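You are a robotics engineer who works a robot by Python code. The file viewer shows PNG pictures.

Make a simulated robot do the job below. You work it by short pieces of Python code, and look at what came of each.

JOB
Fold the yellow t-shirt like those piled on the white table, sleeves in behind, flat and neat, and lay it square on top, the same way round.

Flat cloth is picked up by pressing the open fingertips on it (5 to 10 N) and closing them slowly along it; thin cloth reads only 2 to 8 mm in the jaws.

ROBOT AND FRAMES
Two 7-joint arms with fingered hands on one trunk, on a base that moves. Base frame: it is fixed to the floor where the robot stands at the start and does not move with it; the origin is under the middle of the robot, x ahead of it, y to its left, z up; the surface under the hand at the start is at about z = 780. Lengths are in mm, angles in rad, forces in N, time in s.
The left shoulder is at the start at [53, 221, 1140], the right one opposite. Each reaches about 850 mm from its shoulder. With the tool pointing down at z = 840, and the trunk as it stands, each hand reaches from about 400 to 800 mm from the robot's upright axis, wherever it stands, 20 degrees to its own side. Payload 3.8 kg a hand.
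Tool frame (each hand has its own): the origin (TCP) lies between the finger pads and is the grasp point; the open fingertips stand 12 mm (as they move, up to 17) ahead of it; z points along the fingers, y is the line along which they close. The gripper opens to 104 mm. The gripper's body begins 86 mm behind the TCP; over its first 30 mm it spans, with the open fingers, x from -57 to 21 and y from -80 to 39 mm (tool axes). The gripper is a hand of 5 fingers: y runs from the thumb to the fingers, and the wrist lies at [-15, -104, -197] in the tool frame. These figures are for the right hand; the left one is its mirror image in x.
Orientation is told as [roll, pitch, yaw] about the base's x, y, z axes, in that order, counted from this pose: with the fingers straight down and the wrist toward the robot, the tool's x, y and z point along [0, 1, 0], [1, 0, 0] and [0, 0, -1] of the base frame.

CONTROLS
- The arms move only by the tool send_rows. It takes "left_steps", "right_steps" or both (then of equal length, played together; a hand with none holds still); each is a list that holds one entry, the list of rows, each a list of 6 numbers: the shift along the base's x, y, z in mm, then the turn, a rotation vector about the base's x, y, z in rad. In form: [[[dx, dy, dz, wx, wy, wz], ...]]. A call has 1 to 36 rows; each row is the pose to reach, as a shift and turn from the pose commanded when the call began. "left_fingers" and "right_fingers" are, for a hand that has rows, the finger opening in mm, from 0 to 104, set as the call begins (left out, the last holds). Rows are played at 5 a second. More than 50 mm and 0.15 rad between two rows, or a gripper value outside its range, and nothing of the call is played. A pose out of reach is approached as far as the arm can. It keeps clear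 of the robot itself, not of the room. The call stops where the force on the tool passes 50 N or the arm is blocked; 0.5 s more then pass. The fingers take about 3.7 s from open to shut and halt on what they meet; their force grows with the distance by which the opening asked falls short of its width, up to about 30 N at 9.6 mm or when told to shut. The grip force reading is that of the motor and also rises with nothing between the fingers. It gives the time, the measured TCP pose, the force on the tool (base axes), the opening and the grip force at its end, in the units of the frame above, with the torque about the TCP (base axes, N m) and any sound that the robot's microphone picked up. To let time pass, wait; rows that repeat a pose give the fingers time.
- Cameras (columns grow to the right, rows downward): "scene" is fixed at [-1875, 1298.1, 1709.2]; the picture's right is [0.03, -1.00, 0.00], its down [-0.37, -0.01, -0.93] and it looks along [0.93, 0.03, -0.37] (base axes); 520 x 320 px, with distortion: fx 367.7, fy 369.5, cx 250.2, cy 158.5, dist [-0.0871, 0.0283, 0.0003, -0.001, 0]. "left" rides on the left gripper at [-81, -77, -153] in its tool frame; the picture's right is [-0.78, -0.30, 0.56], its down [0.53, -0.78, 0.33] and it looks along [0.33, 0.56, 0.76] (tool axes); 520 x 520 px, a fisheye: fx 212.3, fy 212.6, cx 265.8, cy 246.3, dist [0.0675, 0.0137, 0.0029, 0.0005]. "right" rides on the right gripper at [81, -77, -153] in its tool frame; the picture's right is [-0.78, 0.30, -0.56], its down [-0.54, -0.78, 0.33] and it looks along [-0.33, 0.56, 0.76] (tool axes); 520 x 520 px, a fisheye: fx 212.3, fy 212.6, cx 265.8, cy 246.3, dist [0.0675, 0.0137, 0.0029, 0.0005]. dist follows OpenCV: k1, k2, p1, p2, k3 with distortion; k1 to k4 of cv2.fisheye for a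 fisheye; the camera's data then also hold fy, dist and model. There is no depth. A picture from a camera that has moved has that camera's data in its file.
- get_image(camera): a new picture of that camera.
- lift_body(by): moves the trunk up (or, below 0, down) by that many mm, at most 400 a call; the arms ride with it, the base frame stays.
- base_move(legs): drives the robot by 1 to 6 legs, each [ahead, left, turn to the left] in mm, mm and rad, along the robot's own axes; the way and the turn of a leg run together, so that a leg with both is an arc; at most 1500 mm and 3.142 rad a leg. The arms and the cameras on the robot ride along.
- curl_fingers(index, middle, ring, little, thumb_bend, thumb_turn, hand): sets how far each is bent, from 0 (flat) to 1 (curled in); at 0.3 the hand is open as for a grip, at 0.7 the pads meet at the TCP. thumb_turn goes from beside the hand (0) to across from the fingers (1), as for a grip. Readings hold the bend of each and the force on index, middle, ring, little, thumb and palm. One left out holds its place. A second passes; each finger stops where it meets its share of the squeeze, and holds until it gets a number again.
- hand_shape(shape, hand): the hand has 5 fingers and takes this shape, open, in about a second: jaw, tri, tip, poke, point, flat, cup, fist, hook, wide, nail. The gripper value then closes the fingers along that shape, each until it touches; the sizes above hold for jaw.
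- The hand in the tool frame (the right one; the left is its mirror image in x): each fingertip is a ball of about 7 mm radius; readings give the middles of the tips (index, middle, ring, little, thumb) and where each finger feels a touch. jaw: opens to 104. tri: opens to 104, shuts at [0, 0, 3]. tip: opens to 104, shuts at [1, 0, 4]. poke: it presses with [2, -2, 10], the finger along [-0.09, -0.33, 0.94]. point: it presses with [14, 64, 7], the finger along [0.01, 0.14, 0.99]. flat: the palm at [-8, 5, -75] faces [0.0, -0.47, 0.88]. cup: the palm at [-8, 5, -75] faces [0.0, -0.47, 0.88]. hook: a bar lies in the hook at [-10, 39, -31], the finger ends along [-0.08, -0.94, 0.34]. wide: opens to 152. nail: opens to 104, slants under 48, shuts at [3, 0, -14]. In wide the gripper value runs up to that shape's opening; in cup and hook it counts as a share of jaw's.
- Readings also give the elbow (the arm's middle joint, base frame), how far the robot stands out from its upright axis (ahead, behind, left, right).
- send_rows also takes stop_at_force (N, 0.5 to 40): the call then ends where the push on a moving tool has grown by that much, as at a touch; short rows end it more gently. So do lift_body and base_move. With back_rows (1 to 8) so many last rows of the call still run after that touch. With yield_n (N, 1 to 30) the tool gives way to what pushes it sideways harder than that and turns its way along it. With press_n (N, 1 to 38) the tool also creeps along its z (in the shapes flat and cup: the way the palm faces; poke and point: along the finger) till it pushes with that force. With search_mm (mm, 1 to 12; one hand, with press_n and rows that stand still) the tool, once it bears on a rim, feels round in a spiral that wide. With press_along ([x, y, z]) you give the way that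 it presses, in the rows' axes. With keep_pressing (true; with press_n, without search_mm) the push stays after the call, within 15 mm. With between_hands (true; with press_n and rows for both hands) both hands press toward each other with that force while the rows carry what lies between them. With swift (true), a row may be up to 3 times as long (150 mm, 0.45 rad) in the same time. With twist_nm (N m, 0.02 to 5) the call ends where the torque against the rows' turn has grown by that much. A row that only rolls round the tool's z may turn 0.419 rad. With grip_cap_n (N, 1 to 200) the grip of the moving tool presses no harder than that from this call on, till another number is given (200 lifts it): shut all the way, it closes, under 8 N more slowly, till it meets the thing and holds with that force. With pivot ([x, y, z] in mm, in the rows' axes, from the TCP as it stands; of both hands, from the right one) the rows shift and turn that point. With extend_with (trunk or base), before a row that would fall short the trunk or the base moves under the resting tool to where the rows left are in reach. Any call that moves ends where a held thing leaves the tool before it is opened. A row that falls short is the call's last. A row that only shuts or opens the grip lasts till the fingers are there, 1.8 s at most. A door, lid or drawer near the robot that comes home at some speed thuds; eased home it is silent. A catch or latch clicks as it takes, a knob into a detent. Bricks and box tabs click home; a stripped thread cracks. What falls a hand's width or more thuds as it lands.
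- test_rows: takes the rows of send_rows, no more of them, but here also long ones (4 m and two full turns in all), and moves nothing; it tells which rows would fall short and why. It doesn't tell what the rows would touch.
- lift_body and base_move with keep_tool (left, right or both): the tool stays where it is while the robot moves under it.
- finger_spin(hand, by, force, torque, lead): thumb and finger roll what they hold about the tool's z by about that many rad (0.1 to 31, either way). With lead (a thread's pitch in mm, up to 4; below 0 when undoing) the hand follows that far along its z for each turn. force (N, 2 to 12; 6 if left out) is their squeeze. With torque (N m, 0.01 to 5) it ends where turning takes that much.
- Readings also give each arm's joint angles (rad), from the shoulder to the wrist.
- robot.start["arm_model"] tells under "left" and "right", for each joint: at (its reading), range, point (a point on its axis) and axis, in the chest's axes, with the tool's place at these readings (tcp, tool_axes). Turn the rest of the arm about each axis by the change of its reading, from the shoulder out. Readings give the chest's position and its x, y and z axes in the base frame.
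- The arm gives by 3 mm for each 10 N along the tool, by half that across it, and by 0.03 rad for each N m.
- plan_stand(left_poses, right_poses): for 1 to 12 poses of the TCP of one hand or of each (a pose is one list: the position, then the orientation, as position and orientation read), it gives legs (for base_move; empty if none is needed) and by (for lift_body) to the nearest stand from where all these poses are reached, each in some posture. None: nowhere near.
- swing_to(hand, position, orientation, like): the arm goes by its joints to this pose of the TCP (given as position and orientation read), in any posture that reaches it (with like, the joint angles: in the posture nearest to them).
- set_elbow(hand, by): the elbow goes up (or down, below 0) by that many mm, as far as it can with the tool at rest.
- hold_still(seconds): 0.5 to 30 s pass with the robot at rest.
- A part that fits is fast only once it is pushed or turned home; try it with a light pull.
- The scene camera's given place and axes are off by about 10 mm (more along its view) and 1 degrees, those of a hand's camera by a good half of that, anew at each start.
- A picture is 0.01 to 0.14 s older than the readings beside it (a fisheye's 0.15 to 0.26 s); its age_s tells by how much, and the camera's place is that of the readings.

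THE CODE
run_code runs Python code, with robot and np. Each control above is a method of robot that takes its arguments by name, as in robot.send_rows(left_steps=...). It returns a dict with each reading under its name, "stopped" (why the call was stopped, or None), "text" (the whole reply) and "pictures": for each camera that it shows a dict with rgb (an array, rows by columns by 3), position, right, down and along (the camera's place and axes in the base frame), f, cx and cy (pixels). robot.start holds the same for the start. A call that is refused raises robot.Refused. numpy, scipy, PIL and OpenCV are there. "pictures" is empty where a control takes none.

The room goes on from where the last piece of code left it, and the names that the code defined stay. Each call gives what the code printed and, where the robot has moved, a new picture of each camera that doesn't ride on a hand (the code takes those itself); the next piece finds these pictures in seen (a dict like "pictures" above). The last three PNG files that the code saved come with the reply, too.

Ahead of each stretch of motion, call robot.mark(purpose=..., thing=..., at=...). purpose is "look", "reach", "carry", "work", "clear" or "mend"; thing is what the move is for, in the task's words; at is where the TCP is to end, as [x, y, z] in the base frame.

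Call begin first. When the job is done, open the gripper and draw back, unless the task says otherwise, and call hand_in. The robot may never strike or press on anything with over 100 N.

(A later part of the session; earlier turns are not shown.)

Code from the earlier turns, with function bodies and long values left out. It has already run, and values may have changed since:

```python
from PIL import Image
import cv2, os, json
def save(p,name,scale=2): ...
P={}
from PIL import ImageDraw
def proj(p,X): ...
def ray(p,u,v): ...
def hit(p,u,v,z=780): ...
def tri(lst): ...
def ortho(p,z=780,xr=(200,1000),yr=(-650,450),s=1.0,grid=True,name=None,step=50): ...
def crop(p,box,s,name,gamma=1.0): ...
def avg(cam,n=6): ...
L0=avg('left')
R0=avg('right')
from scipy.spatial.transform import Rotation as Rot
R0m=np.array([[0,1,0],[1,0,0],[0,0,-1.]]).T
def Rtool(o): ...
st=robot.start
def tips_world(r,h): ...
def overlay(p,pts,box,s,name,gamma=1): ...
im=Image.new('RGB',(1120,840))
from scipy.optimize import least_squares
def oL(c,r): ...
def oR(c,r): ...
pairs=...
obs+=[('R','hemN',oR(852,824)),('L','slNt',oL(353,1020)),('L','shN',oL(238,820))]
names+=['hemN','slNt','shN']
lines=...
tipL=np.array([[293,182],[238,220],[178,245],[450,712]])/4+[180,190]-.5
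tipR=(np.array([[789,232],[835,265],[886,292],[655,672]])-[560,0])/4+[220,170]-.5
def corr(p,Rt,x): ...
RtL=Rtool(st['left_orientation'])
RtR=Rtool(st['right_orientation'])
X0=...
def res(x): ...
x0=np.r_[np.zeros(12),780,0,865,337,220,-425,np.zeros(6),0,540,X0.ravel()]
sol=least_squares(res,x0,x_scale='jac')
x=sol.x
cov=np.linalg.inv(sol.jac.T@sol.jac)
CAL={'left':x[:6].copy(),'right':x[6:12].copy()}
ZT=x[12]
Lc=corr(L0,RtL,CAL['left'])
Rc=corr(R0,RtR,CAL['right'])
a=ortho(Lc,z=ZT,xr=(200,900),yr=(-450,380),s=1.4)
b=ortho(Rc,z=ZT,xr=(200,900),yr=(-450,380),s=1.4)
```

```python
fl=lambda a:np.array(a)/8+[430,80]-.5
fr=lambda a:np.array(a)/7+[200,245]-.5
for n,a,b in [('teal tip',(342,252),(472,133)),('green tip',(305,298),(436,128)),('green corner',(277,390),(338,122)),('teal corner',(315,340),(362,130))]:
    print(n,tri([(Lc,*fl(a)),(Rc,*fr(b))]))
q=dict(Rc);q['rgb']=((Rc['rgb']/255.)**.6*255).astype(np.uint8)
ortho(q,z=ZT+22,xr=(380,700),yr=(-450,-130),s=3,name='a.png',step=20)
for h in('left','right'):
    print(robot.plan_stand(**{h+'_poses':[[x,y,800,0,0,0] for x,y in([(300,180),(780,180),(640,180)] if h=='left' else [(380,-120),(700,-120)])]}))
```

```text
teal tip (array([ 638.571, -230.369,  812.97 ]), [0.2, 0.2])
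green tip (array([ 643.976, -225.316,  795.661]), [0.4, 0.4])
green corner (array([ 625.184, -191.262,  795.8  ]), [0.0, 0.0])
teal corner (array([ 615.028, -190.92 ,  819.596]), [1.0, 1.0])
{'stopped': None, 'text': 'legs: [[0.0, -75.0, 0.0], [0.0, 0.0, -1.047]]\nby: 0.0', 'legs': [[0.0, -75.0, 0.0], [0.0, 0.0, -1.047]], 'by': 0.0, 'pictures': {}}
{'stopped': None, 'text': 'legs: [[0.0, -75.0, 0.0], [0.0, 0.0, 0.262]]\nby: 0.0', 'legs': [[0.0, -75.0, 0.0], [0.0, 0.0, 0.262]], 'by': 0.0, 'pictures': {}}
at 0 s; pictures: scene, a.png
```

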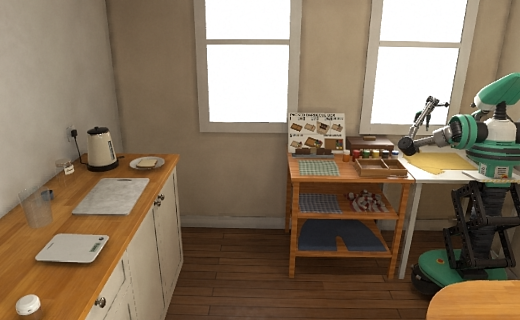

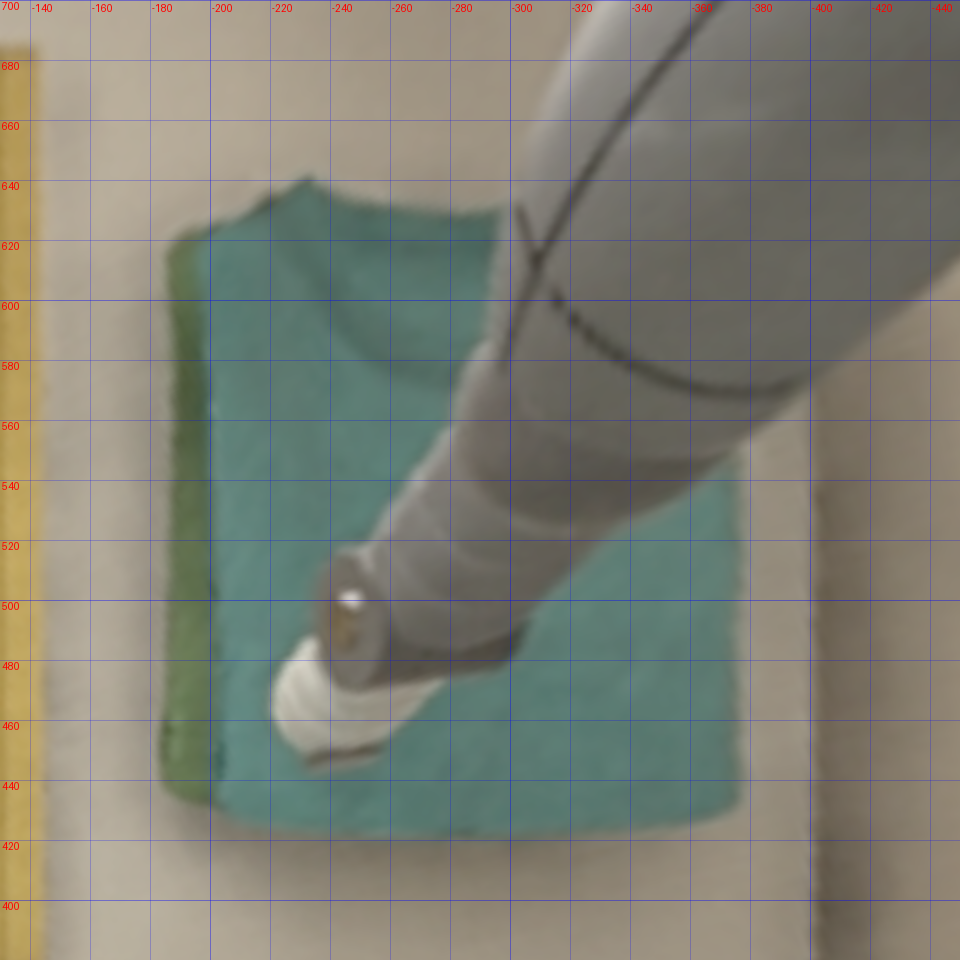

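```python
def hitp(p,u,v,ax,val):
    D=ray(p,u,v);return p['position']+D*(val-p['position'][ax])/D[ax]
for uv in[(750,440),(900,360),(1020,297)]:
    print('corner',[hitp(Rc,uv[0]/2,uv[1]/2,0,xx).round() for xx in(865,880,900)])
for uv in[(327,903),(305,970),(345,908)]:
    print('floor',[hit(Rc,uv[0]/2,uv[1]/2,z).round() for z in(0,100)])
S=P['scene']
for uv in[(462,171.7),(482.5,181)]:
    print('plate',[hitp(S,*uv,1,yy).round() for yy in(100,150,200,250)])
print(proj(S,[[214,332,787],[373,107,787],[700,-148,787],[279,180,787]]), (np.array([[333,660],[500,600],[575,497],[460,628]])/6+[360,70]))
cur={h:(np.array(st[h+'_position']),Rtool(st[h+'_orientation'])) for h in('left','right')}
def row_to(h,pos,o):
    p0,Rr=cur[h];return list(np.array(pos)-p0)+list(Rot.from_matrix(Rtool(o)@Rr.T).as_rotvec())
def T(h,poses):
    try:
        r=robot.test_rows(**{h+'_steps':[[row_to(h,p[:3],p[3:]) for p in poses]]});return r['text']
    except robot.Refused as e:return 'REF '+str(e)
for h,p in[('left',[315,145,797,0,0,0]),('left',[315,145,797,0,0,-.55]),('left',[315,145,797,0,0,.55]),('left',[315,145,797,0,0,-1.0]),('left',[760,145,797,0,0,0]),('left',[760,145,797,0,0,-.55]),('left',[740,170,797,0,0,0]),('right',[395,-130,797,0,0,0]),('right',[680,-130,797,0,0,0]),('left',[600,150,805,0,.5,0]),('right',[520,-130,805,0,.5,0])]:
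    print(h,p,T(h,[p]))
```

```text
corner [array([ 865., -442.,  966.]), array([ 880., -455.,  959.]), array([ 900., -472.,  949.])]
corner [array([ 865., -434., 1197.]), array([ 880., -447., 1197.]), array([ 900., -464., 1197.])]
corner [array([ 865., -434., 1350.]), array([ 880., -446., 1355.]), array([ 900., -463., 1362.])]
floor [array([-146., -433.,    0.]), array([-101., -401.,  100.])]
floor [array([-343., -442.,    0.]), array([-282., -408.,  100.])]
floor [array([-149., -483.,    0.]), array([-103., -447.,  100.])]
plate [array([ 88., 100., 853.]), array([  6., 150., 889.]), array([-76., 200., 925.]), array([-158.,  250.,  960.])]
plate [array([-118.,  100.,  890.]), array([-192.,  150.,  924.]), array([-265.,  200.,  959.]), array([-338.,  250.,  993.])]
[[413.84  172.991]
 [437.702 163.527]
 [451.521 147.094]
 [433.079 169.055]] [[415.5   180.   ]
 [443.333 170.   ]
 [455.833 152.833]
 [436.667 174.667]]
left [315, 145, 797, 0, 0, 0] left hand would fall short: row 1 (row 1: joint 4 at its end (1 is at the shoulder); short by 212.0 mm and 0.0 rad; the last pose is in reach with the trunk moved by 50.0 mm; with extend_with the robot looks for a place from which the rows are in reach)
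left fingertips at the last pose, as now bent (base frame): [[373.0, 139.0, 794.0], [374.0, 156.0, 793.0], [375.0, 173.0, 797.0], [372.0, 188.0, 816.0], [256.0, 145.0, 795.0]]
left [315, 145, 797, 0, 0, -0.55] left hand would fall short: row 1 (row 1: joint 4 at its end (1 is at the shoulder); short by 201.0 mm and 0.367 rad; the last pose is in reach with the trunk moved by 50.0 mm; with extend_with the robot looks for a place from which the rows are in reach)
left fingertips at the last pose, as now bent (base frame): [[361.0, 109.0, 794.0], [371.0, 123.0, 793.0], [380.0, 137.0, 797.0], [386.0, 152.0, 816.0], [264.0, 176.0, 795.0]]
left [315, 145, 797, 0, 0, 0.55] left hand would fall short: row 1 (row 1: joint 4 at its end (1 is at the shoulder); short by 213.0 mm and 0.384 rad; another posture of the arm reaches the last pose; with extend_with the robot looks for a place from which the rows are in reach)
left fingertips at the last pose, as now bent (base frame): [[367.0, 170.0, 794.0], [359.0, 185.0, 793.0], [351.0, 200.0, 797.0], [341.0, 211.0, 816.0], [264.0, 114.0, 795.0]]
left [315, 145, 797, 0, 0, -1.0] left hand would fall short: row 1 (row 1: joint 4 at its end (1 is at the shoulder); short by 173.0 mm and 0.559 rad; another posture of the arm reaches the last pose; with extend_with the robot looks for a place from which the rows are in reach)
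left fingertips at the last pose, as now bent (base frame): [[341.0, 93.0, 794.0], [356.0, 101.0, 793.0], [371.0, 109.0, 797.0], [382.0, 120.0, 816.0], [283.0, 194.0, 795.0]]
left [760, 145, 797, 0, 0, 0] every row is in reach
left fingertips at the last pose, as now bent (base frame): [[818.0, 139.0, 794.0], [819.0, 156.0, 793.0], [820.0, 173.0, 797.0], [817.0, 188.0, 816.0], [701.0, 145.0, 795.0]]
left [760, 145, 797, 0, 0, -0.55] left hand would fall short: row 1 (row 1: the arm is stretched; short by 20.0 mm and 0.035 rad; the last pose is in reach with the trunk moved by -150.0 mm; with extend_with the robot looks for a place from which the rows are in reach)
left fingertips at the last pose, as now bent (base frame): [[806.0, 109.0, 794.0], [816.0, 123.0, 793.0], [825.0, 137.0, 797.0], [831.0, 152.0, 816.0], [709.0, 176.0, 795.0]]
left [740, 170, 797, 0, 0, 0] every row is in reach
left fingertips at the last pose, as now bent (base frame): [[798.0, 164.0, 794.0], [799.0, 181.0, 793.0], [800.0, 198.0, 797.0], [797.0, 213.0, 816.0], [681.0, 170.0, 795.0]]
right [395, -130, 797, 0, 0, 0] every row is in reach
right fingertips at the last pose, as now bent (base frame): [[453.0, -124.0, 794.0], [454.0, -141.0, 793.0], [454.0, -158.0, 797.0], [452.0, -173.0, 816.0], [336.0, -130.0, 795.0]]
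right [680, -130, 797, 0, 0, 0] every row is in reach
right fingertips at the last pose, as now bent (base frame): [[738.0, -124.0, 794.0], [739.0, -141.0, 793.0], [739.0, -158.0, 797.0], [737.0, -173.0, 816.0], [621.0, -130.0, 795.0]]
left [600, 150, 805, 0, 0.5, 0] every row is in reach
left fingertips at the last pose, as now bent (base frame): [[649.0, 144.0, 775.0], [649.0, 161.0, 774.0], [652.0, 178.0, 777.0], [659.0, 193.0, 795.0], [547.0, 150.0, 832.0]]
right [520, -130, 805, 0, 0.5, 0] every row is in reach
right fingertips at the last pose, as now bent (base frame): [[569.0, -124.0, 775.0], [570.0, -141.0, 774.0], [572.0, -158.0, 777.0], [579.0, -173.0, 795.0], [467.0, -130.0, 832.0]]
at 0 s; pictures: scene
```

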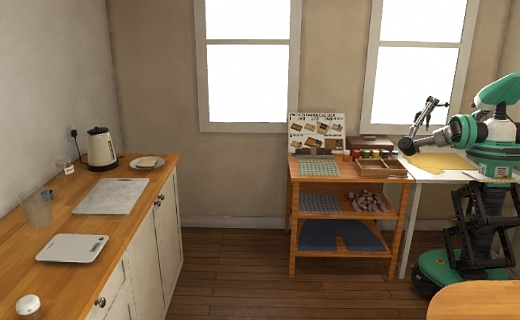

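```python
S=avg('scene')
crop(S,(380,160,520,320),7,'a.png',0.55)
crop(R0,(50,400,200,500),7,'b.png',0.55)
crop(L0,(390,370,520,470),7,'c.png',0.55)
```

```text
at 0 s; pictures: a.png, b.png, c.png
```

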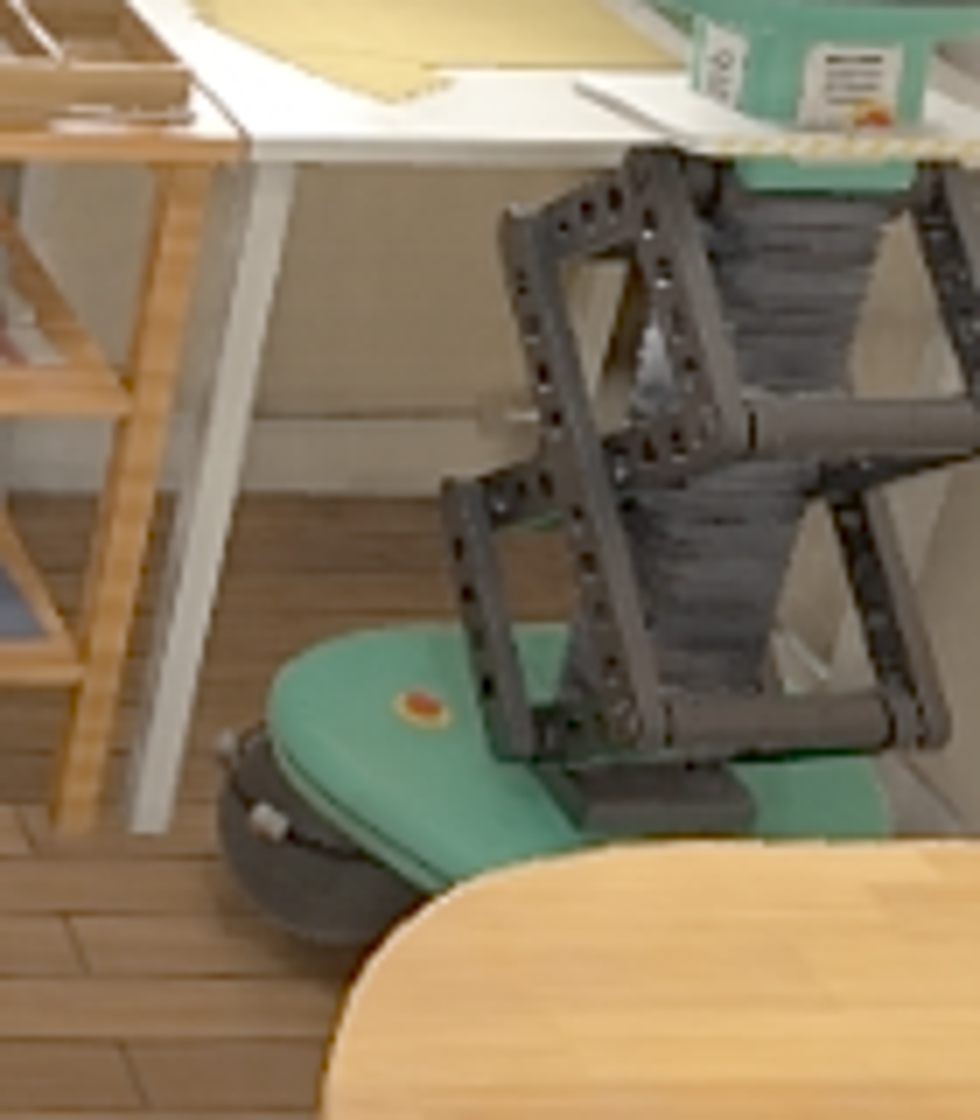

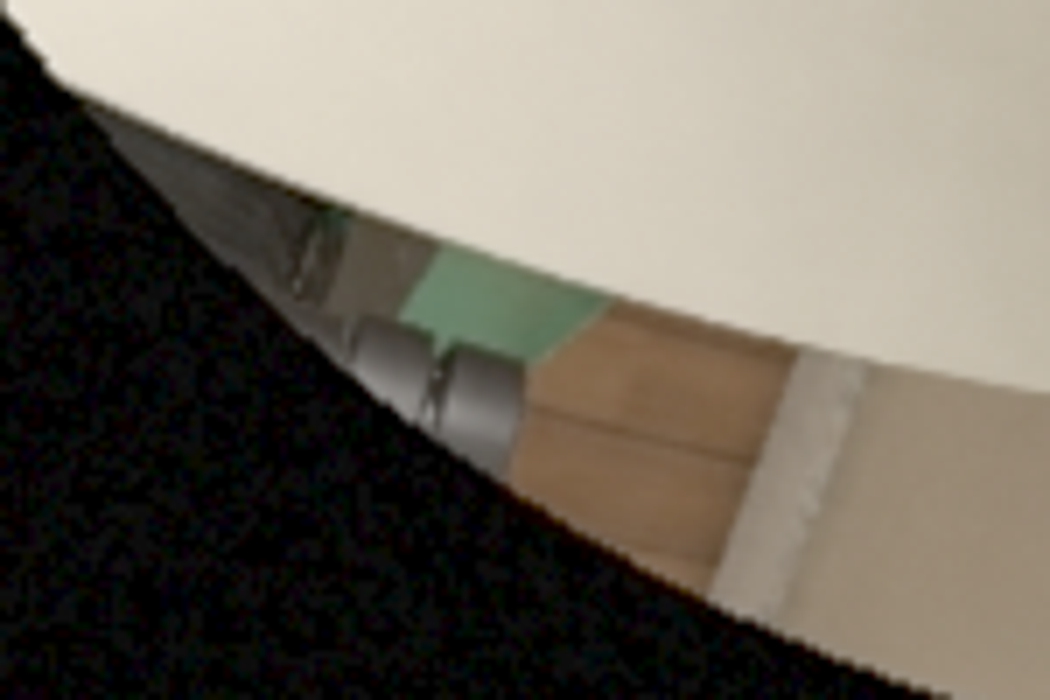

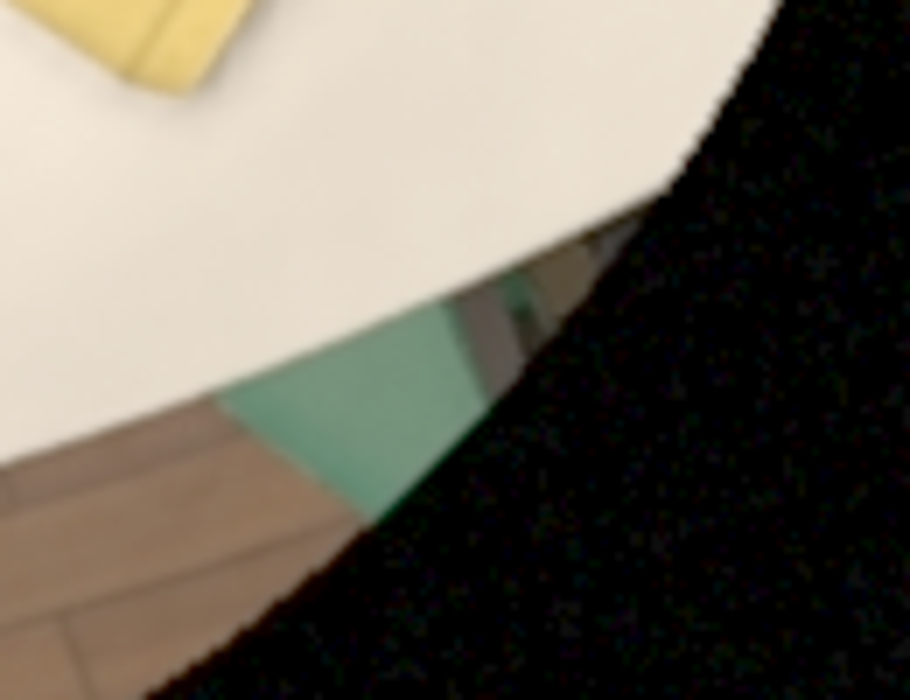

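```python
fs=lambda a:np.array(a)/7+[380,160]-.5
W=np.array([[214,332,787],[373,107,787],[279,180,787],[334,92,787]]);U=np.array([fs((248,140)),fs((424,66)),fs((395,101)),fs((452,83))])
def rs(x): return np.r_[(proj(corr(S,np.eye(3),x),W)-U).ravel()/.7,x[:3]/12,x[3:]/.017]
ss=least_squares(rs,np.zeros(6),x_scale=[10,10,10,.01,.01,.01]);print(ss.x,ss.fun)
Sc=corr(S,np.eye(3),ss.x)
print('leg foot',hit(Sc,*fs((133,833)),0).round(),hit(Sc,*fs((168,833)),0).round())
print('wheel bottom',hit(Sc,*fs((330,943)),0).round(),hit(Sc,*fs((330,943)),20).round())
for z in(60,100,140):print('wheel left',hit(Sc,*fs((220,790)),z).round(),'hub',hit(Sc,*fs((265,822)),z).round())
for z in(150,200,250):print('cover',hit(Sc,*fs((268,710)),z).round(),hit(Sc,*fs((400,625)),z).round(),hit(Sc,*fs((430,890)),z).round(),hit(Sc,*fs((890,810)),z).round())
for z in(150,200,250):print('cover L',hit(Lc,390+215/7,370+398/7,z).round(),hit(Lc,390+370/7,370+520/7,z).round(), 'R',hit(Rc,50+612/7,400+298/7,z).round())
print('other table',[hit(Sc,*fs(a),750).round() for a in[(700,842),(450,885),(325,1100)]])
print('plate',[(hitp(Sc,*fs((577,88)),1,yy).round(),hitp(Sc,*fs((700,145)),1,yy).round()) for yy in(100,130,160)])
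```

```text
[ 3.083 -1.74   3.45   0.003 -0.014  0.004] [ 1.18  -1.247 -0.565  0.162 -1.238  0.992  0.633  0.002  0.257 -0.145  0.287  0.175 -0.812  0.237]
leg foot [241. 311.   0.] [241. 275.   0.]
wheel bottom [ 79. 173.   0.] [ 56. 186.  20.]
wheel left [233. 234.  60.] hub [183. 207.  60.]
wheel left [182. 260. 100.] hub [134. 234. 100.]
wheel left [131. 286. 140.] hub [ 84. 260. 140.]
cover [242. 198. 150.] [387.  -0. 150.] [-24. 151. 150.] [  83. -347.  150.]
cover [175. 233. 200.] [315.  41. 200.] [-83. 188. 200.] [  20. -294.  200.]
cover [107. 268. 250.] [243.  83. 250.] [-142.  224.  250.] [ -42. -241.  250.]
cover L [-63. 261. 150.] [-169.  205.  150.] R [ -70. -261.  150.]
cover L [-42. 256. 200.] [-143.  203.  200.] R [ -48. -251.  200.]
cover L [-20. 251. 250.] [-117.  201.  250.] R [ -25. -240.  250.]
other table [array([-695.,  414.,  750.]), array([-729.,  578.,  750.]), array([-889.,  713.,  750.])]
plate [(array([122., 100., 872.]), array([-60., 100., 902.])), (array([ 72., 130., 893.]), array([-106.,  130.,  922.])), (array([ 22., 160., 914.]), array([-151.,  160.,  942.]))]
at 0 s; pictures: none, as the robot has not moved
```

```python
AM=st['arm_model']
def fk(h,q):
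    m=AM[h];Rr=np.eye(3);t=np.zeros(3);pts=[]
    for i in range(7):
        p=np.array(m['point'][i]);a=np.array(m['axis'][i]);pts.append(Rr@p+t)
        Ri=Rot.from_rotvec(a/np.linalg.norm(a)*(q[i]-m['at'][i])).as_matrix()
        t=Rr@(p-Ri@p)+t;Rr=Rr@Ri
    return Rr@np.array(m['tcp'])+t,Rr@np.array(m['tool_axes']).T,np.array(pts)
CP=np.array(st['chest position']);CR=np.array(st['chest axes']).T
rng=np.random.default_rng(0)
def iks(h,pos,o,base=(0,0,0),dz=0,n=14):
    Rb=Rot.from_euler('z',base[2]).as_matrix();cp=Rb@CP+[base[0],base[1],dz];cr=Rb@CR
    pt=cr.T@(np.array(pos)-cp);Rt=cr.T@Rtool(o);lo,hi=np.array(AM[h]['range']).T;out=[]
    for q3 in np.linspace(-1.6,1.4,n):
        def f(y):
            q=np.insert(y,2,q3);p,Rr,_=fk(h,q);return np.r_[(p-pt)/200,Rot.from_matrix(Rr@Rt.T).as_rotvec()]
        y0=np.array([.6,.5,1.7,.3,-1.3,.3]);s=least_squares(f,y0,bounds=(np.delete(lo,2),np.delete(hi,2)),max_nfev=40)
        if s.cost<1e-5:
            q=np.insert(s.x,2,q3);out.append((q.round(2),(cr@fk(h,q)[2][3]+cp).round()))
    return out
import time;t0=time.time()
for h,p,b,dz in[('left',[300,150,797,0,0,0],(-50,80,0),0),('left',[300,150,797,0,0,0],(-20,80,0),50),('right',[390,-130,797,0,0,0],(-50,80,0),0),('right',[530,-130,805,0,0,0],(-50,80,0),0),('right',[620,-350,840,0,0,0],(-50,80,0),0),('left',[765,150,797,0,0,0],(-20,80,0),0)]:
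    print(h,p,b,dz)
    for o in iks(h,p[:3],p[3:],b,dz):print('   ',*o)
print(time.time()-t0)
```

```text
left [300, 150, 797, 0, 0, 0] (-50, 80, 0) 0
    [ 1.11  0.82 -1.6   2.42  0.29 -1.59  1.6 ] [ 183.  494. 1011.]
    [ 0.85  0.8  -1.37  2.42  0.2  -1.63  1.44] [151. 491. 972.]
    [ 0.59  0.74 -1.14  2.42  0.09 -1.66  1.26] [113. 478. 933.]
    [ 0.32  0.61 -0.91  2.42 -0.05 -1.66  1.04] [ 63. 449. 894.]
    [ 0.02  0.35 -0.68  2.42 -0.25 -1.61  0.7 ] [-10. 383. 858.]
left [300, 150, 797, 0, 0, 0] (-20, 80, 0) 50
    [ 0.88  0.81 -1.6   2.38  0.06 -1.56  1.59] [ 180.  493. 1023.]
    [ 0.62  0.8  -1.37  2.38 -0.03 -1.56  1.43] [141. 490. 992.]
    [ 0.37  0.74 -1.14  2.38 -0.12 -1.55  1.25] [ 96. 477. 964.]
    [ 0.1   0.61 -0.91  2.38 -0.23 -1.51  1.04] [ 40. 449. 936.]
    [-0.18  0.36 -0.68  2.38 -0.38 -1.42  0.73] [-35. 387. 917.]
    [-0.57 -0.27 -0.45  2.38 -0.56 -1.1   0.11] [-129.  210.  962.]
right [390, -130, 797, 0, 0, 0] (-50, 80, 0) 0
    [ 1.27  1.25 -1.6   2.27  0.52 -1.07  1.32] [ 111. -409. 1087.]
    [ 1.06  1.24 -1.37  2.27  0.51 -1.11  1.25] [ 102. -408. 1069.]
    [ 0.84  1.22 -1.14  2.27  0.5  -1.14  1.19] [  93. -406. 1050.]
    [ 0.62  1.17 -0.91  2.27  0.48 -1.18  1.11] [  81. -401. 1028.]
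    [ 0.42  1.08 -0.68  2.27  0.45 -1.23  1.  ] [  66. -390.  998.]
    [ 0.23  0.92 -0.45  2.27  0.39 -1.3   0.83] [  44. -365.  954.]
    [ 0.07  0.58 -0.22  2.27  0.27 -1.41  0.52] [  12. -297.  891.]
    [ 0.01 -0.01  0.02  2.27  0.01 -1.48 -0.02] [  -9. -140.  846.]
right [530, -130, 805, 0, 0, 0] (-50, 80, 0) 0
    [ 1.43  0.94 -1.6   1.75  0.78 -0.96  1.08] [ 190. -360. 1083.]
    [ 1.24  0.93 -1.37  1.75  0.73 -1.02  0.99] [ 181. -359. 1055.]
    [ 1.06  0.9  -1.14  1.75  0.68 -1.09  0.9 ] [ 171. -353. 1025.]
    [ 0.89  0.83 -0.91  1.75  0.61 -1.16  0.79] [ 161. -341.  993.]
    [ 0.73  0.72 -0.68  1.75  0.52 -1.24  0.66] [ 149. -319.  957.]
    [ 0.59  0.54 -0.45  1.75  0.39 -1.32  0.49] [ 137. -281.  919.]
    [ 0.5   0.3  -0.22  1.75  0.22 -1.39  0.26] [ 127. -220.  886.]
    [ 0.47 -0.01  0.02  1.75 -0.   -1.42 -0.02] [ 123. -140.  872.]
    [ 0.51 -0.3   0.25  1.75 -0.22 -1.39 -0.29] [129. -60. 887.]
right [620, -350, 840, 0, 0, 0] (-50, 80, 0) 0
    [ 1.54  0.95 -1.6   1.03  1.5  -0.72  0.12] [ 193. -362. 1104.]
    [ 1.41  0.94 -1.37  1.03  1.38 -0.79  0.11] [ 190. -361. 1086.]
    [ 1.28  0.92 -1.14  1.03  1.26 -0.86  0.08] [ 188. -357. 1067.]
    [ 1.17  0.88 -0.91  1.03  1.14 -0.93  0.05] [ 187. -351. 1048.]
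    [ 1.07  0.81 -0.68  1.03  1.   -1.   -0.  ] [ 187. -340. 1027.]
    [ 0.99  0.72 -0.45  1.03  0.85 -1.08 -0.07] [ 190. -324. 1007.]
    [ 0.94  0.6  -0.22  1.03  0.69 -1.16 -0.15] [ 196. -302.  988.]
    [ 0.92  0.47  0.02  1.03  0.5  -1.22 -0.26] [ 206. -274.  974.]
    [ 0.94  0.33  0.25  1.03  0.29 -1.27 -0.39] [ 218. -242.  968.]
    [ 1.    0.19  0.48  1.03  0.07 -1.3  -0.53] [ 233. -209.  971.]
    [ 1.08  0.07  0.71  1.03 -0.14 -1.29 -0.66] [ 249. -180.  984.]
    [ 1.18 -0.03  0.94  1.03 -0.34 -1.26 -0.79] [ 263. -156. 1005.]
    [ 1.3  -0.1   1.17  1.03 -0.54 -1.21 -0.91] [ 275. -140. 1030.]
    [ 1.43 -0.13  1.4   1.03 -0.72 -1.14 -1.01] [ 285. -131. 1060.]
left [765, 150, 797, 0, 0, 0] (-20, 80, 0) 0
2.731170892715454
at 0 s; pictures: none, as the robot has not moved
```

```python
LAST=st
def show(r,full=False):
    global LAST;LAST=r
    print('t',r['clock'],'stopped',r['stopped'],'base',r['robot x, y, heading'],'out',r['stands out'],'chest',r['chest position'],r['chest axes'][0])
    for h in('left','right'):
        print(h,r[h+'_position'],r[h+'_orientation'],'F',r[h+'_wrist_force'],'w',r[h+'_gripper_width'],'gf',r[h+'_finger_force'],'ff',r[h+'_finger forces'],'\n    q',r[h+'_joint angles'],'elbow',r[h+'_elbow'])
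    if full:print(r['text'])
    return r
def pose(h): return np.r_[LAST[h+'_position'],LAST[h+'_orientation']]
def rows(h,poses,frm=None):
    p0=pose(h) if frm is None else np.array(frm);Rr=Rtool(p0[3:])
    return [[float(v) for v in np.r_[np.array(p[:3])-p0[:3],Rot.from_matrix(Rtool(p[3:])@Rr.T).as_rotvec()]] for p in poses]
def kw(left,right):
    k={}
    if left is not None:k['left_steps']=[rows('left',left)]
    if right is not None:k['right_steps']=[rows('right',right)]
    return k
def go(left=None,right=None,full=False,**k): return show(robot.send_rows(**kw(left,right),**k),full)
def test(left=None,right=None):
    t=robot.test_rows(**kw(left,right))['text'];print('\n'.join(l for l in t.split('\n') if 'fingertips at' not in l))
def ease(n): t=np.arange(1,n+1)/n;return .5*t+.5*(1-np.cos(np.pi*t))/2
def bez(pts,n):
    pts=np.array(pts,float);out=[]
    for t in ease(n):
        q=pts.copy()
        while len(q)>1:q=q[:-1]*(1-t)+q[1:]*t
        out.append(q[0])
    return out
SHOTS=[]
def shot(h,n=3):
    ps=[robot.get_image(camera=h) for i in range(n+1)][1:]
    p=dict(ps[-1]['pictures'][h]);p['rgb']=np.mean([q['pictures'][h]['rgb'].astype(float) for q in ps],0).round().astype(np.uint8)
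    Rt=Rtool(LAST[h+'_orientation']);q=corr(p,Rt,CAL[h]);q['raw']=p;q['Rt']=Rt;q['h']=h;SHOTS.append(q);return q
robot.mark(purpose='reach',thing='yellow t-shirt, near sleeve and hem corner',at=[418,310,1052])
r=show(robot.base_move(legs=[[-25,70,0]]))
L1=shot('left');R1=shot('right')
a=ortho(L1,z=ZT,xr=(200,900),yr=(-450,380),s=1.2,name='a.png');b=ortho(R1,z=ZT,xr=(200,900),yr=(-450,380),s=1.2,name='b.png')
```

```text
t 1.7 stopped None base [-24.5, 71.4, 0.003] out [560.0, 380.0, 500.0, 430.0] chest [-11.4, 69.0, 1145.2] [0.9888, 0.0001, -0.1493]
left [418.3, 309.3, 1052.2] [0.002, 0.0, -0.009] F [-0.1, 0.0, 0.0] w 103.6 gf 0.0 ff [0.0, 0.0, 0.0, 0.0, 0.0, 0.0] 
    q [0.848, 0.789, -0.159, 2.302, 0.904, -2.009, 0.658] elbow [185.0, 494.8, 998.3]
right [459.9, -53.6, 1040.8] [-0.002, 0.005, 0.007] F [0.0, -0.1, 0.1] w 103.6 gf 0.1 ff [0.0, 0.0, 0.0, 0.0, 0.1, 0.1] 
    q [1.133, 0.55, -0.609, 2.131, 0.719, -2.005, 0.86] elbow [256.1, -289.0, 1017.1]
at 2 s; pictures: scene, a.png, b.png
```

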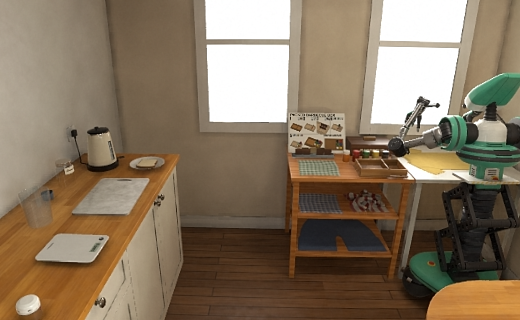

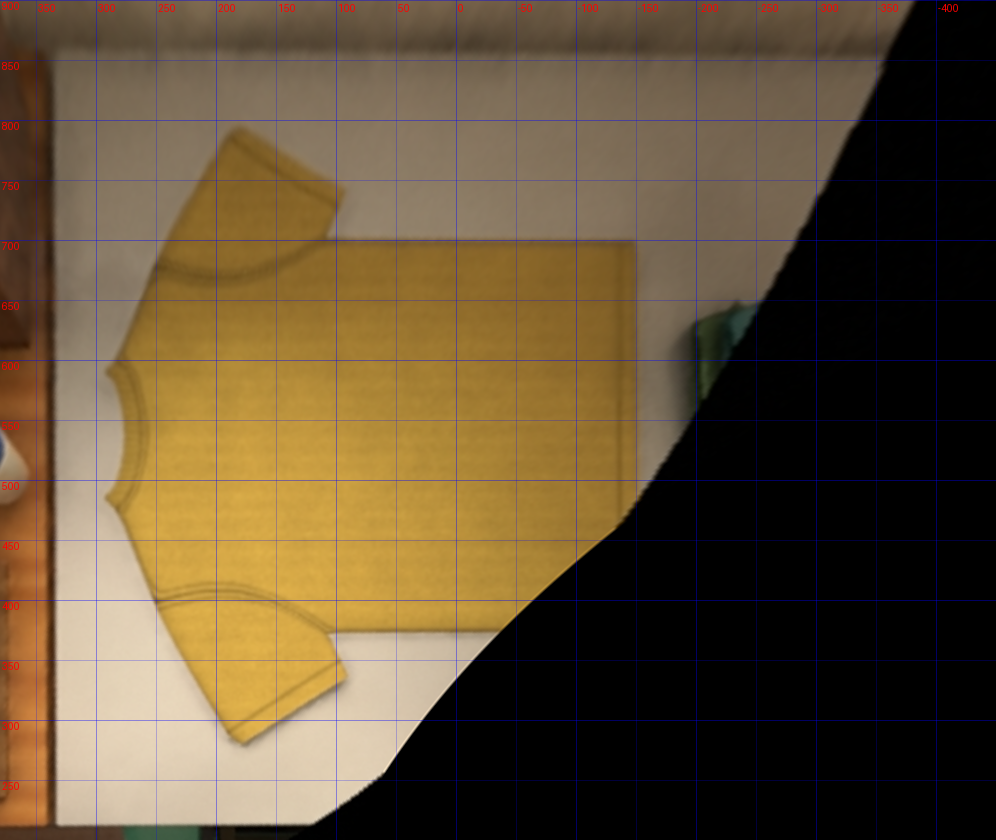

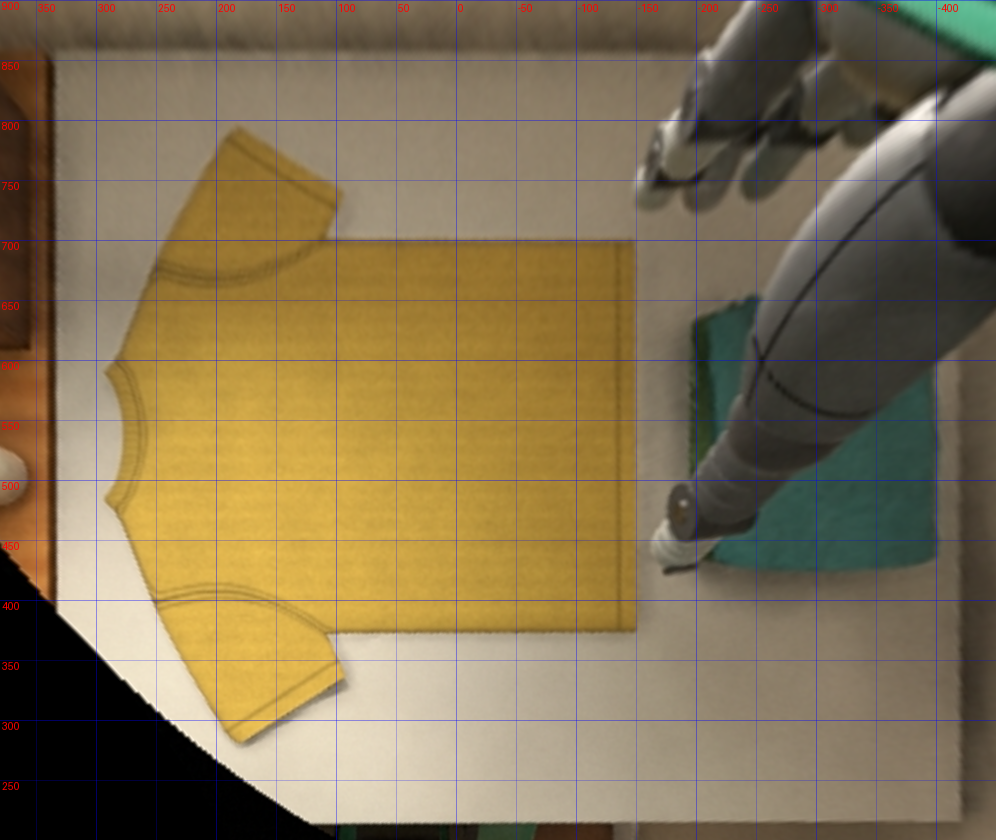

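```python
pl=bez([pose('left'),[410,215,1000,0,0,.2],[358,172,915,0,0,.42]],9)
pr=bez([pose('right'),[440,-80,980,0,0,0],[418,-105,915,0,0,0]],9)
test(pl+[[323,159,800,0,0,.5]],pr+[[400,-126,800,0,0,0]])
def simik(h,poses):
    q=np.array(LAST[h+'_joint angles']);cp=np.array(LAST['chest position']);cr=np.array(LAST['chest axes']).T;out=[]
    for p in poses:
        pt=cr.T@(np.array(p[:3])-cp);Rt=cr.T@Rtool(p[3:])
        def f(q):
            a,Rr,_=fk(h,q);return np.r_[(a-pt)/1000,Rot.from_matrix(Rr@Rt.T).as_rotvec()]
        for it in range(6):
            e=f(q);J=np.array([(f(q+1e-4*np.eye(7)[i])-e)/1e-4 for i in range(7)]).T
            q=q-J.T@np.linalg.solve(J@J.T+1e-5*np.eye(6),e)
        out.append((q.round(2),(cr@fk(h,q)[2][3]+cp).round()))
    return out
for o in simik('right',pr+bez([pr[-1],[400,-126,800,0,0,0]],4)):print(*o)
for o in simik('left',pl+bez([pl[-1],[323,159,800,0,0,.5]],4)):print(*o)
```

```text
every row is in reach
[ 1.1   0.57 -0.61  2.15  0.71 -1.99  0.86] [ 249. -296. 1011.]
[ 1.06  0.6  -0.6   2.19  0.71 -1.96  0.87] [ 240. -304. 1004.]
[ 1.    0.64 -0.59  2.22  0.7  -1.93  0.87] [ 228. -313.  997.]
[ 0.93  0.68 -0.58  2.26  0.68 -1.89  0.87] [ 213. -324.  989.]
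[ 0.86  0.73 -0.57  2.3   0.67 -1.84  0.88] [ 196. -335.  983.]
[ 0.79  0.78 -0.56  2.33  0.65 -1.79  0.88] [ 180. -346.  979.]
[ 0.73  0.82 -0.55  2.35  0.64 -1.74  0.89] [ 164. -355.  977.]
[ 0.68  0.85 -0.54  2.36  0.62 -1.7   0.89] [ 152. -362.  976.]
[ 0.64  0.88 -0.53  2.37  0.61 -1.66  0.9 ] [ 143. -367.  976.]
[ 0.56  0.91 -0.54  2.38  0.57 -1.59  0.91] [ 128. -373.  975.]
[ 0.46  0.96 -0.56  2.37  0.51 -1.48  0.93] [ 107. -382.  974.]
[ 0.37  0.99 -0.58  2.35  0.43 -1.38  0.95] [  90. -387.  975.]
[ 0.32  1.   -0.59  2.32  0.39 -1.31  0.97] [  80. -389.  975.]
[ 0.85  0.77 -0.21  2.32  0.86 -2.02  0.71] [189. 489. 996.]
[ 0.86  0.74 -0.28  2.35  0.8  -2.04  0.79] [194. 481. 991.]
[ 0.87  0.7  -0.38  2.38  0.72 -2.07  0.89] [199. 471. 985.]
[ 0.86  0.66 -0.48  2.4   0.63 -2.1   0.99] [204. 459. 977.]
[ 0.85  0.62 -0.58  2.42  0.53 -2.13  1.09] [206. 447. 968.]
[ 0.84  0.58 -0.68  2.43  0.43 -2.17  1.18] [206. 436. 958.]
[ 0.81  0.55 -0.76  2.43  0.35 -2.19  1.27] [204. 426. 949.]
[ 0.79  0.53 -0.83  2.43  0.28 -2.21  1.33] [201. 419. 941.]
[ 0.77  0.52 -0.88  2.43  0.23 -2.22  1.38] [198. 415. 936.]
[ 0.73  0.54 -0.93  2.43  0.18 -2.18  1.42] [186. 419. 929.]
[ 0.66  0.56 -1.01  2.41  0.1  -2.12  1.48] [169. 425. 920.]
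[ 0.6   0.58 -1.08  2.38  0.02 -2.06  1.55] [153. 428. 913.]
[ 0.56  0.58 -1.12  2.35 -0.03 -2.02  1.59] [144. 429. 908.]
at 2 s; pictures: scene
```

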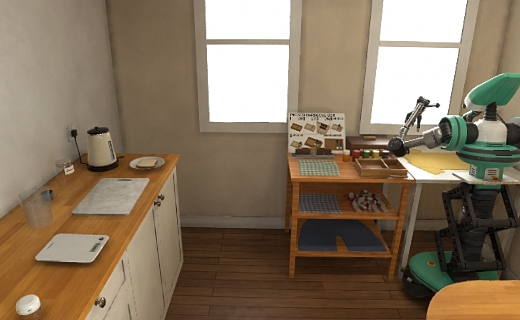

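```python
def ikq3(h,p,q3,y0=None):
    cp=np.array(LAST['chest position']);cr=np.array(LAST['chest axes']).T
    pt=cr.T@(np.array(p[:3])-cp);Rt=cr.T@Rtool(p[3:]);lo,hi=np.array(AM[h]['range']).T
    def f(y):
        q=np.insert(y,2,q3);a,Rr,_=fk(h,q);return np.r_[(a-pt)/200,Rot.from_matrix(Rr@Rt.T).as_rotvec()]
    s=least_squares(f,np.array([.6,.5,1.7,.3,-1.3,.3]) if y0 is None else y0,bounds=(np.delete(lo,2),np.delete(hi,2)),max_nfev=60)
    q=np.insert(s.x,2,q3);return q,s.cost,(cr@fk(h,q)[2][3]+cp).round()
def jpath(h,q,n=6):
    cp=np.array(LAST['chest position']);cr=np.array(LAST['chest axes']).T;q0=np.array(LAST[h+'_joint angles'])
    for t in np.linspace(0,1,n):
        a,Rr,pts=fk(h,q0*(1-t)+q*t);print('  tcp',(cr@a+cp).round(),'elbow',(cr@pts[3]+cp).round(),'wrist',(cr@pts[5]+cp).round())
for q3 in(-.3,-.2,-.15):
    q,c,e=ikq3('right',[404,-122,875,0,0,0],q3);print(q,c,e)
q,c,e=ikq3('right',[404,-122,875,0,0,0],-.2);jpath('right',q)
```

```text
[ 0.291  0.719 -0.3    2.406  0.421 -1.635  0.693] 6.021225183692955e-20 [  88. -338.  920.]
[ 0.22   0.492 -0.2    2.406  0.287 -1.709  0.491] 4.473651095502168e-21 [  75. -285.  882.]
[ 0.192  0.344 -0.15   2.406  0.193 -1.742  0.356] 1.0233968822620489e-19 [  69. -246.  864.]
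  tcp [ 460.  -54. 1041.] elbow [ 256. -290. 1017.] wrist [ 357.  -69. 1239.]
  tcp [ 456.  -57. 1005.] elbow [ 231. -289.  978.] wrist [ 354.  -81. 1202.]
  tcp [449. -65. 970.] elbow [ 200. -288.  944.] wrist [ 346.  -95. 1167.]
  tcp [438. -79. 936.] elbow [ 162. -287.  916.] wrist [ 335. -109. 1133.]
  tcp [423. -98. 905.] elbow [ 120. -286.  895.] wrist [ 319. -123. 1101.]
  tcp [ 404. -122.  875.] elbow [  75. -285.  882.] wrist [ 300. -137. 1072.]
at 2 s; pictures: none, as the robot has not moved
```

```python
robot.mark(purpose='reach',thing='yellow t-shirt, near hem corner',at=[404,-122,875])
r=show(robot.swing_to(hand='right',position=[404,-122,875],orientation=[0,0,0],like=[float(v) for v in q]))
robot.mark(purpose='reach',thing='yellow t-shirt, near sleeve',at=[335,162,875])
pl=bez([pose('left'),[410,215,980,0,0,.15],[335,162,875,0,0,.42]],10)
test(pl+[[323,159,800,0,0,.48]])
r=go(pl,None,left_fingers=32)
print(r['left_fingertips'])
L2=shot('left');R2=shot('right')
save(L2,'a.png');save(R2,'b.png')
a=ortho(L2,z=ZT,xr=(200,900),yr=(-250,380),s=1.0);b=ortho(R2,z=ZT,xr=(200,900),yr=(-450,380),s=1.0)
def side(ims,name):
    im=Image.new('RGB',(sum(i.width for i in ims),max(i.height for i in ims)));x=0
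    for i in ims:im.paste(i,(x,0));x+=i.width
    im.save(name)
side([a,b],'c.png')
```

```text
t 3.9 stopped None base [-24.4, 71.3, 0.003] out [520.0, 380.0, 500.0, 460.0] chest [-11.6, 69.7, 1145.5] [0.9888, 0.0001, -0.149]
left [418.2, 309.8, 1052.2] [0.0, 0.0, -0.009] F [0.0, 0.0, 0.1] w 103.6 gf 0.1 ff [0.0, 0.0, 0.0, 0.1, 0.1, 0.0] 
    q [0.848, 0.789, -0.159, 2.302, 0.904, -2.009, 0.658] elbow [185.0, 495.0, 999.1]
right [403.8, -122.6, 875.2] [0.0, 0.002, 0.004] F [0.2, 0.2, 0.0] w 103.6 gf 0.0 ff [0.0, 0.0, 0.0, 0.0, 0.0, 0.1] 
    q [0.258, 0.639, -0.253, 2.405, 0.38, -1.663, 0.616] elbow [82.0, -320.1, 905.0]
every row is in reach
t 6.3 stopped None base [-24.4, 71.3, 0.003] out [510.0, 380.0, 450.0, 460.0] chest [-11.5, 69.6, 1145.0] [0.9887, 0.0001, -0.1496]
left [334.2, 161.9, 874.6] [0.002, -0.004, 0.417] F [0.1, 0.0, 0.0] w 32.9 gf 0.1 ff [0.0, 0.0, 0.0, 0.1, 0.0, 0.0] 
    q [1.278, 0.716, -1.468, 2.454, 0.606, -1.998, 1.939] elbow [246.2, 459.8, 1038.9]
right [403.8, -122.1, 874.3] [0.0, 0.004, 0.004] F [0.1, -0.2, 0.2] w 103.6 gf 0.0 ff [0.0, 0.0, 0.0, 0.1, 0.0, 0.0] 
    q [0.26, 0.639, -0.255, 2.405, 0.38, -1.665, 0.616] elbow [83.1, -318.9, 905.0]
[[-5.7, 23.4, 3.9], [11.5, 22.2, 3.9], [27.3, 24.6, 0.5], [42.7, 25.4, -12.0], [0.1, -24.2, 2.6]]
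at 6 s; pictures: scene, a.png, b.png, c.png
```

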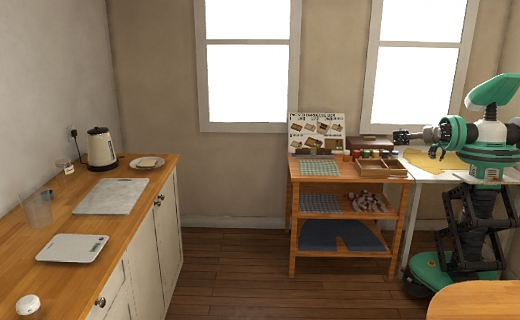

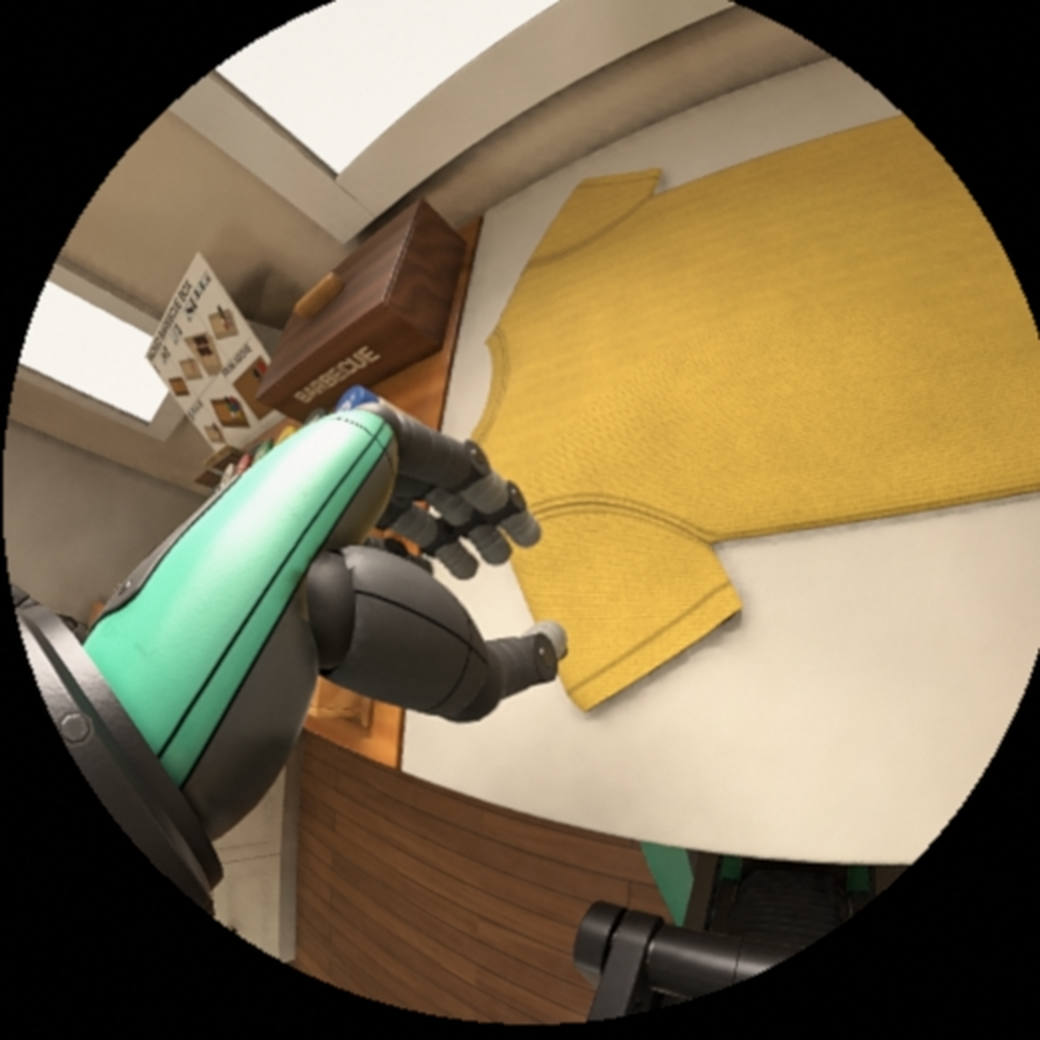

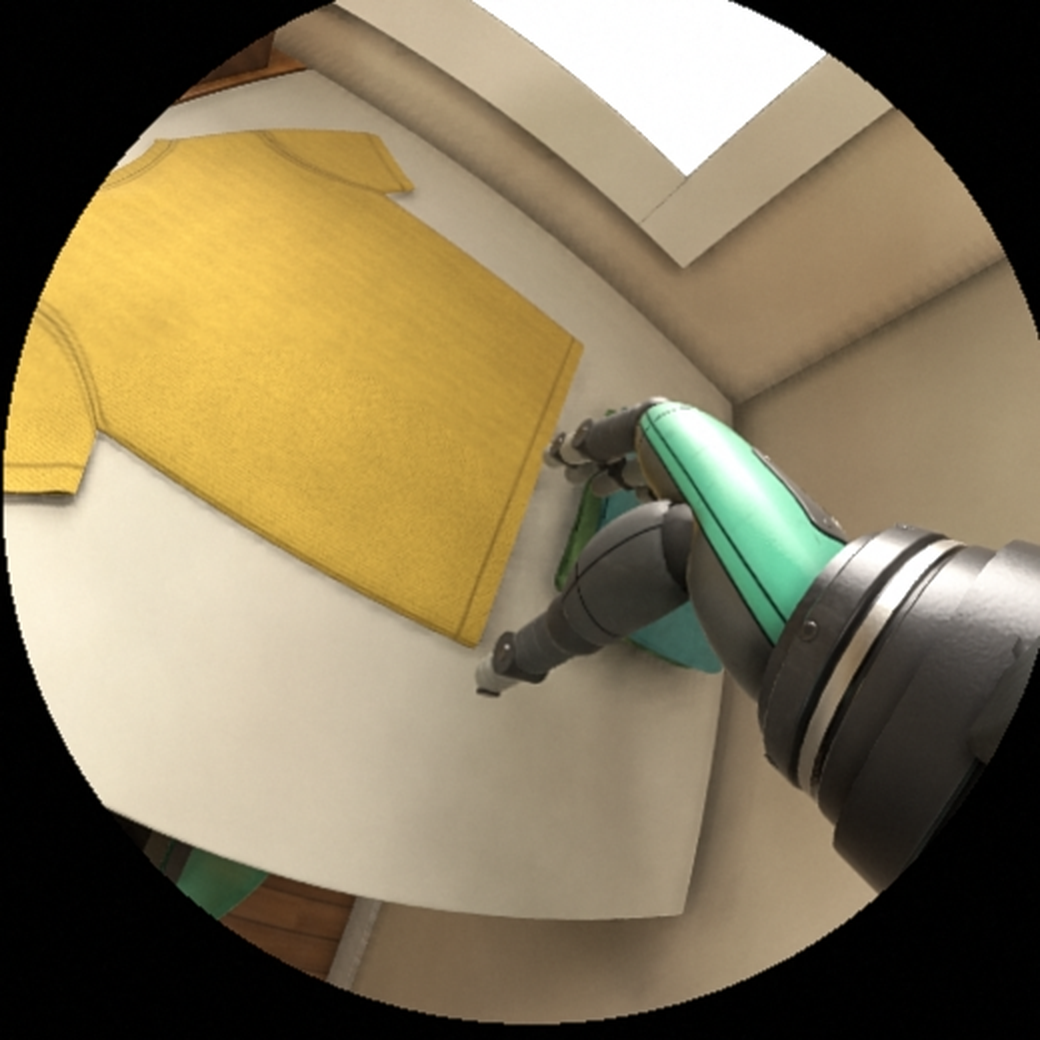

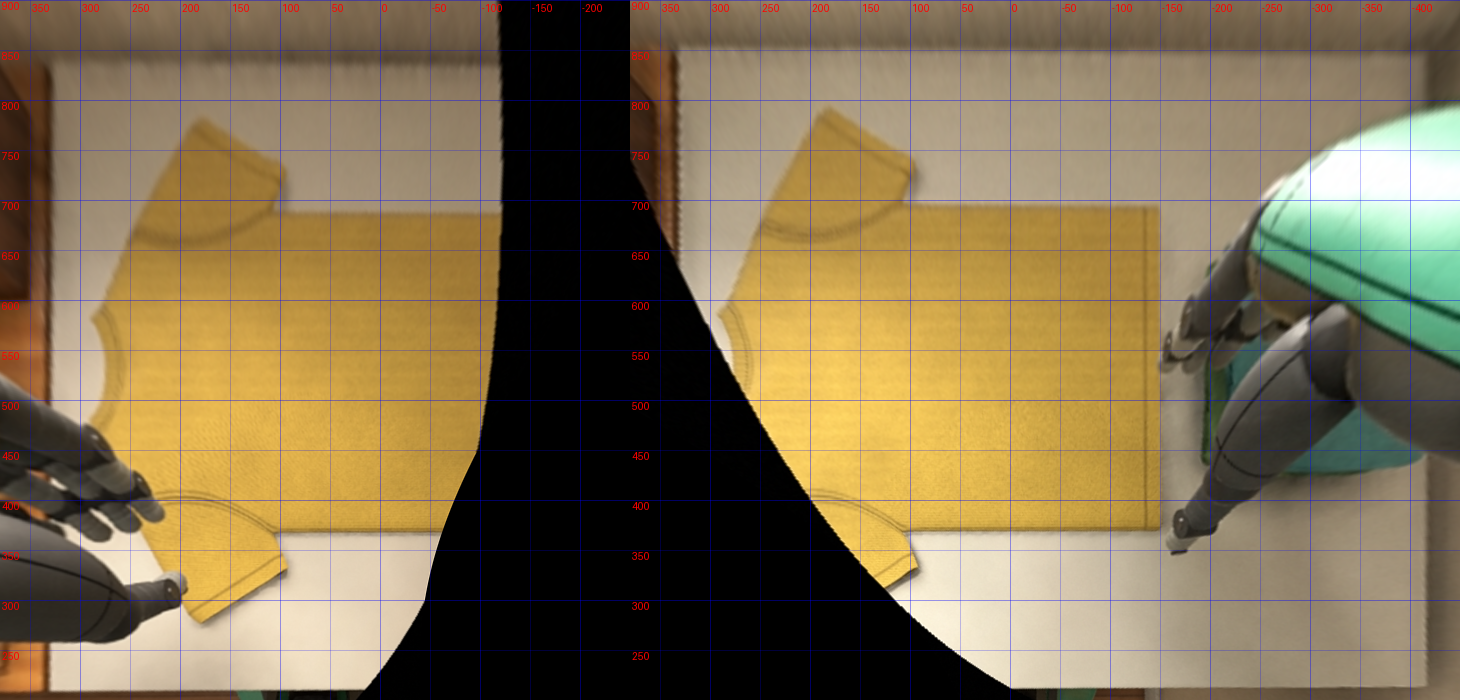

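```python
crop(L2,(265,255,385,365),8,'a.png')
ortho(L2,z=ZT,xr=(200,870),yr=(-120,350),s=1.6,name='b.png',grid=False);ortho(R2,z=ZT,xr=(200,870),yr=(-450,350),s=1.6,name='c.png',grid=False)
```

```text
at 6 s; pictures: a.png, b.png, c.png
```

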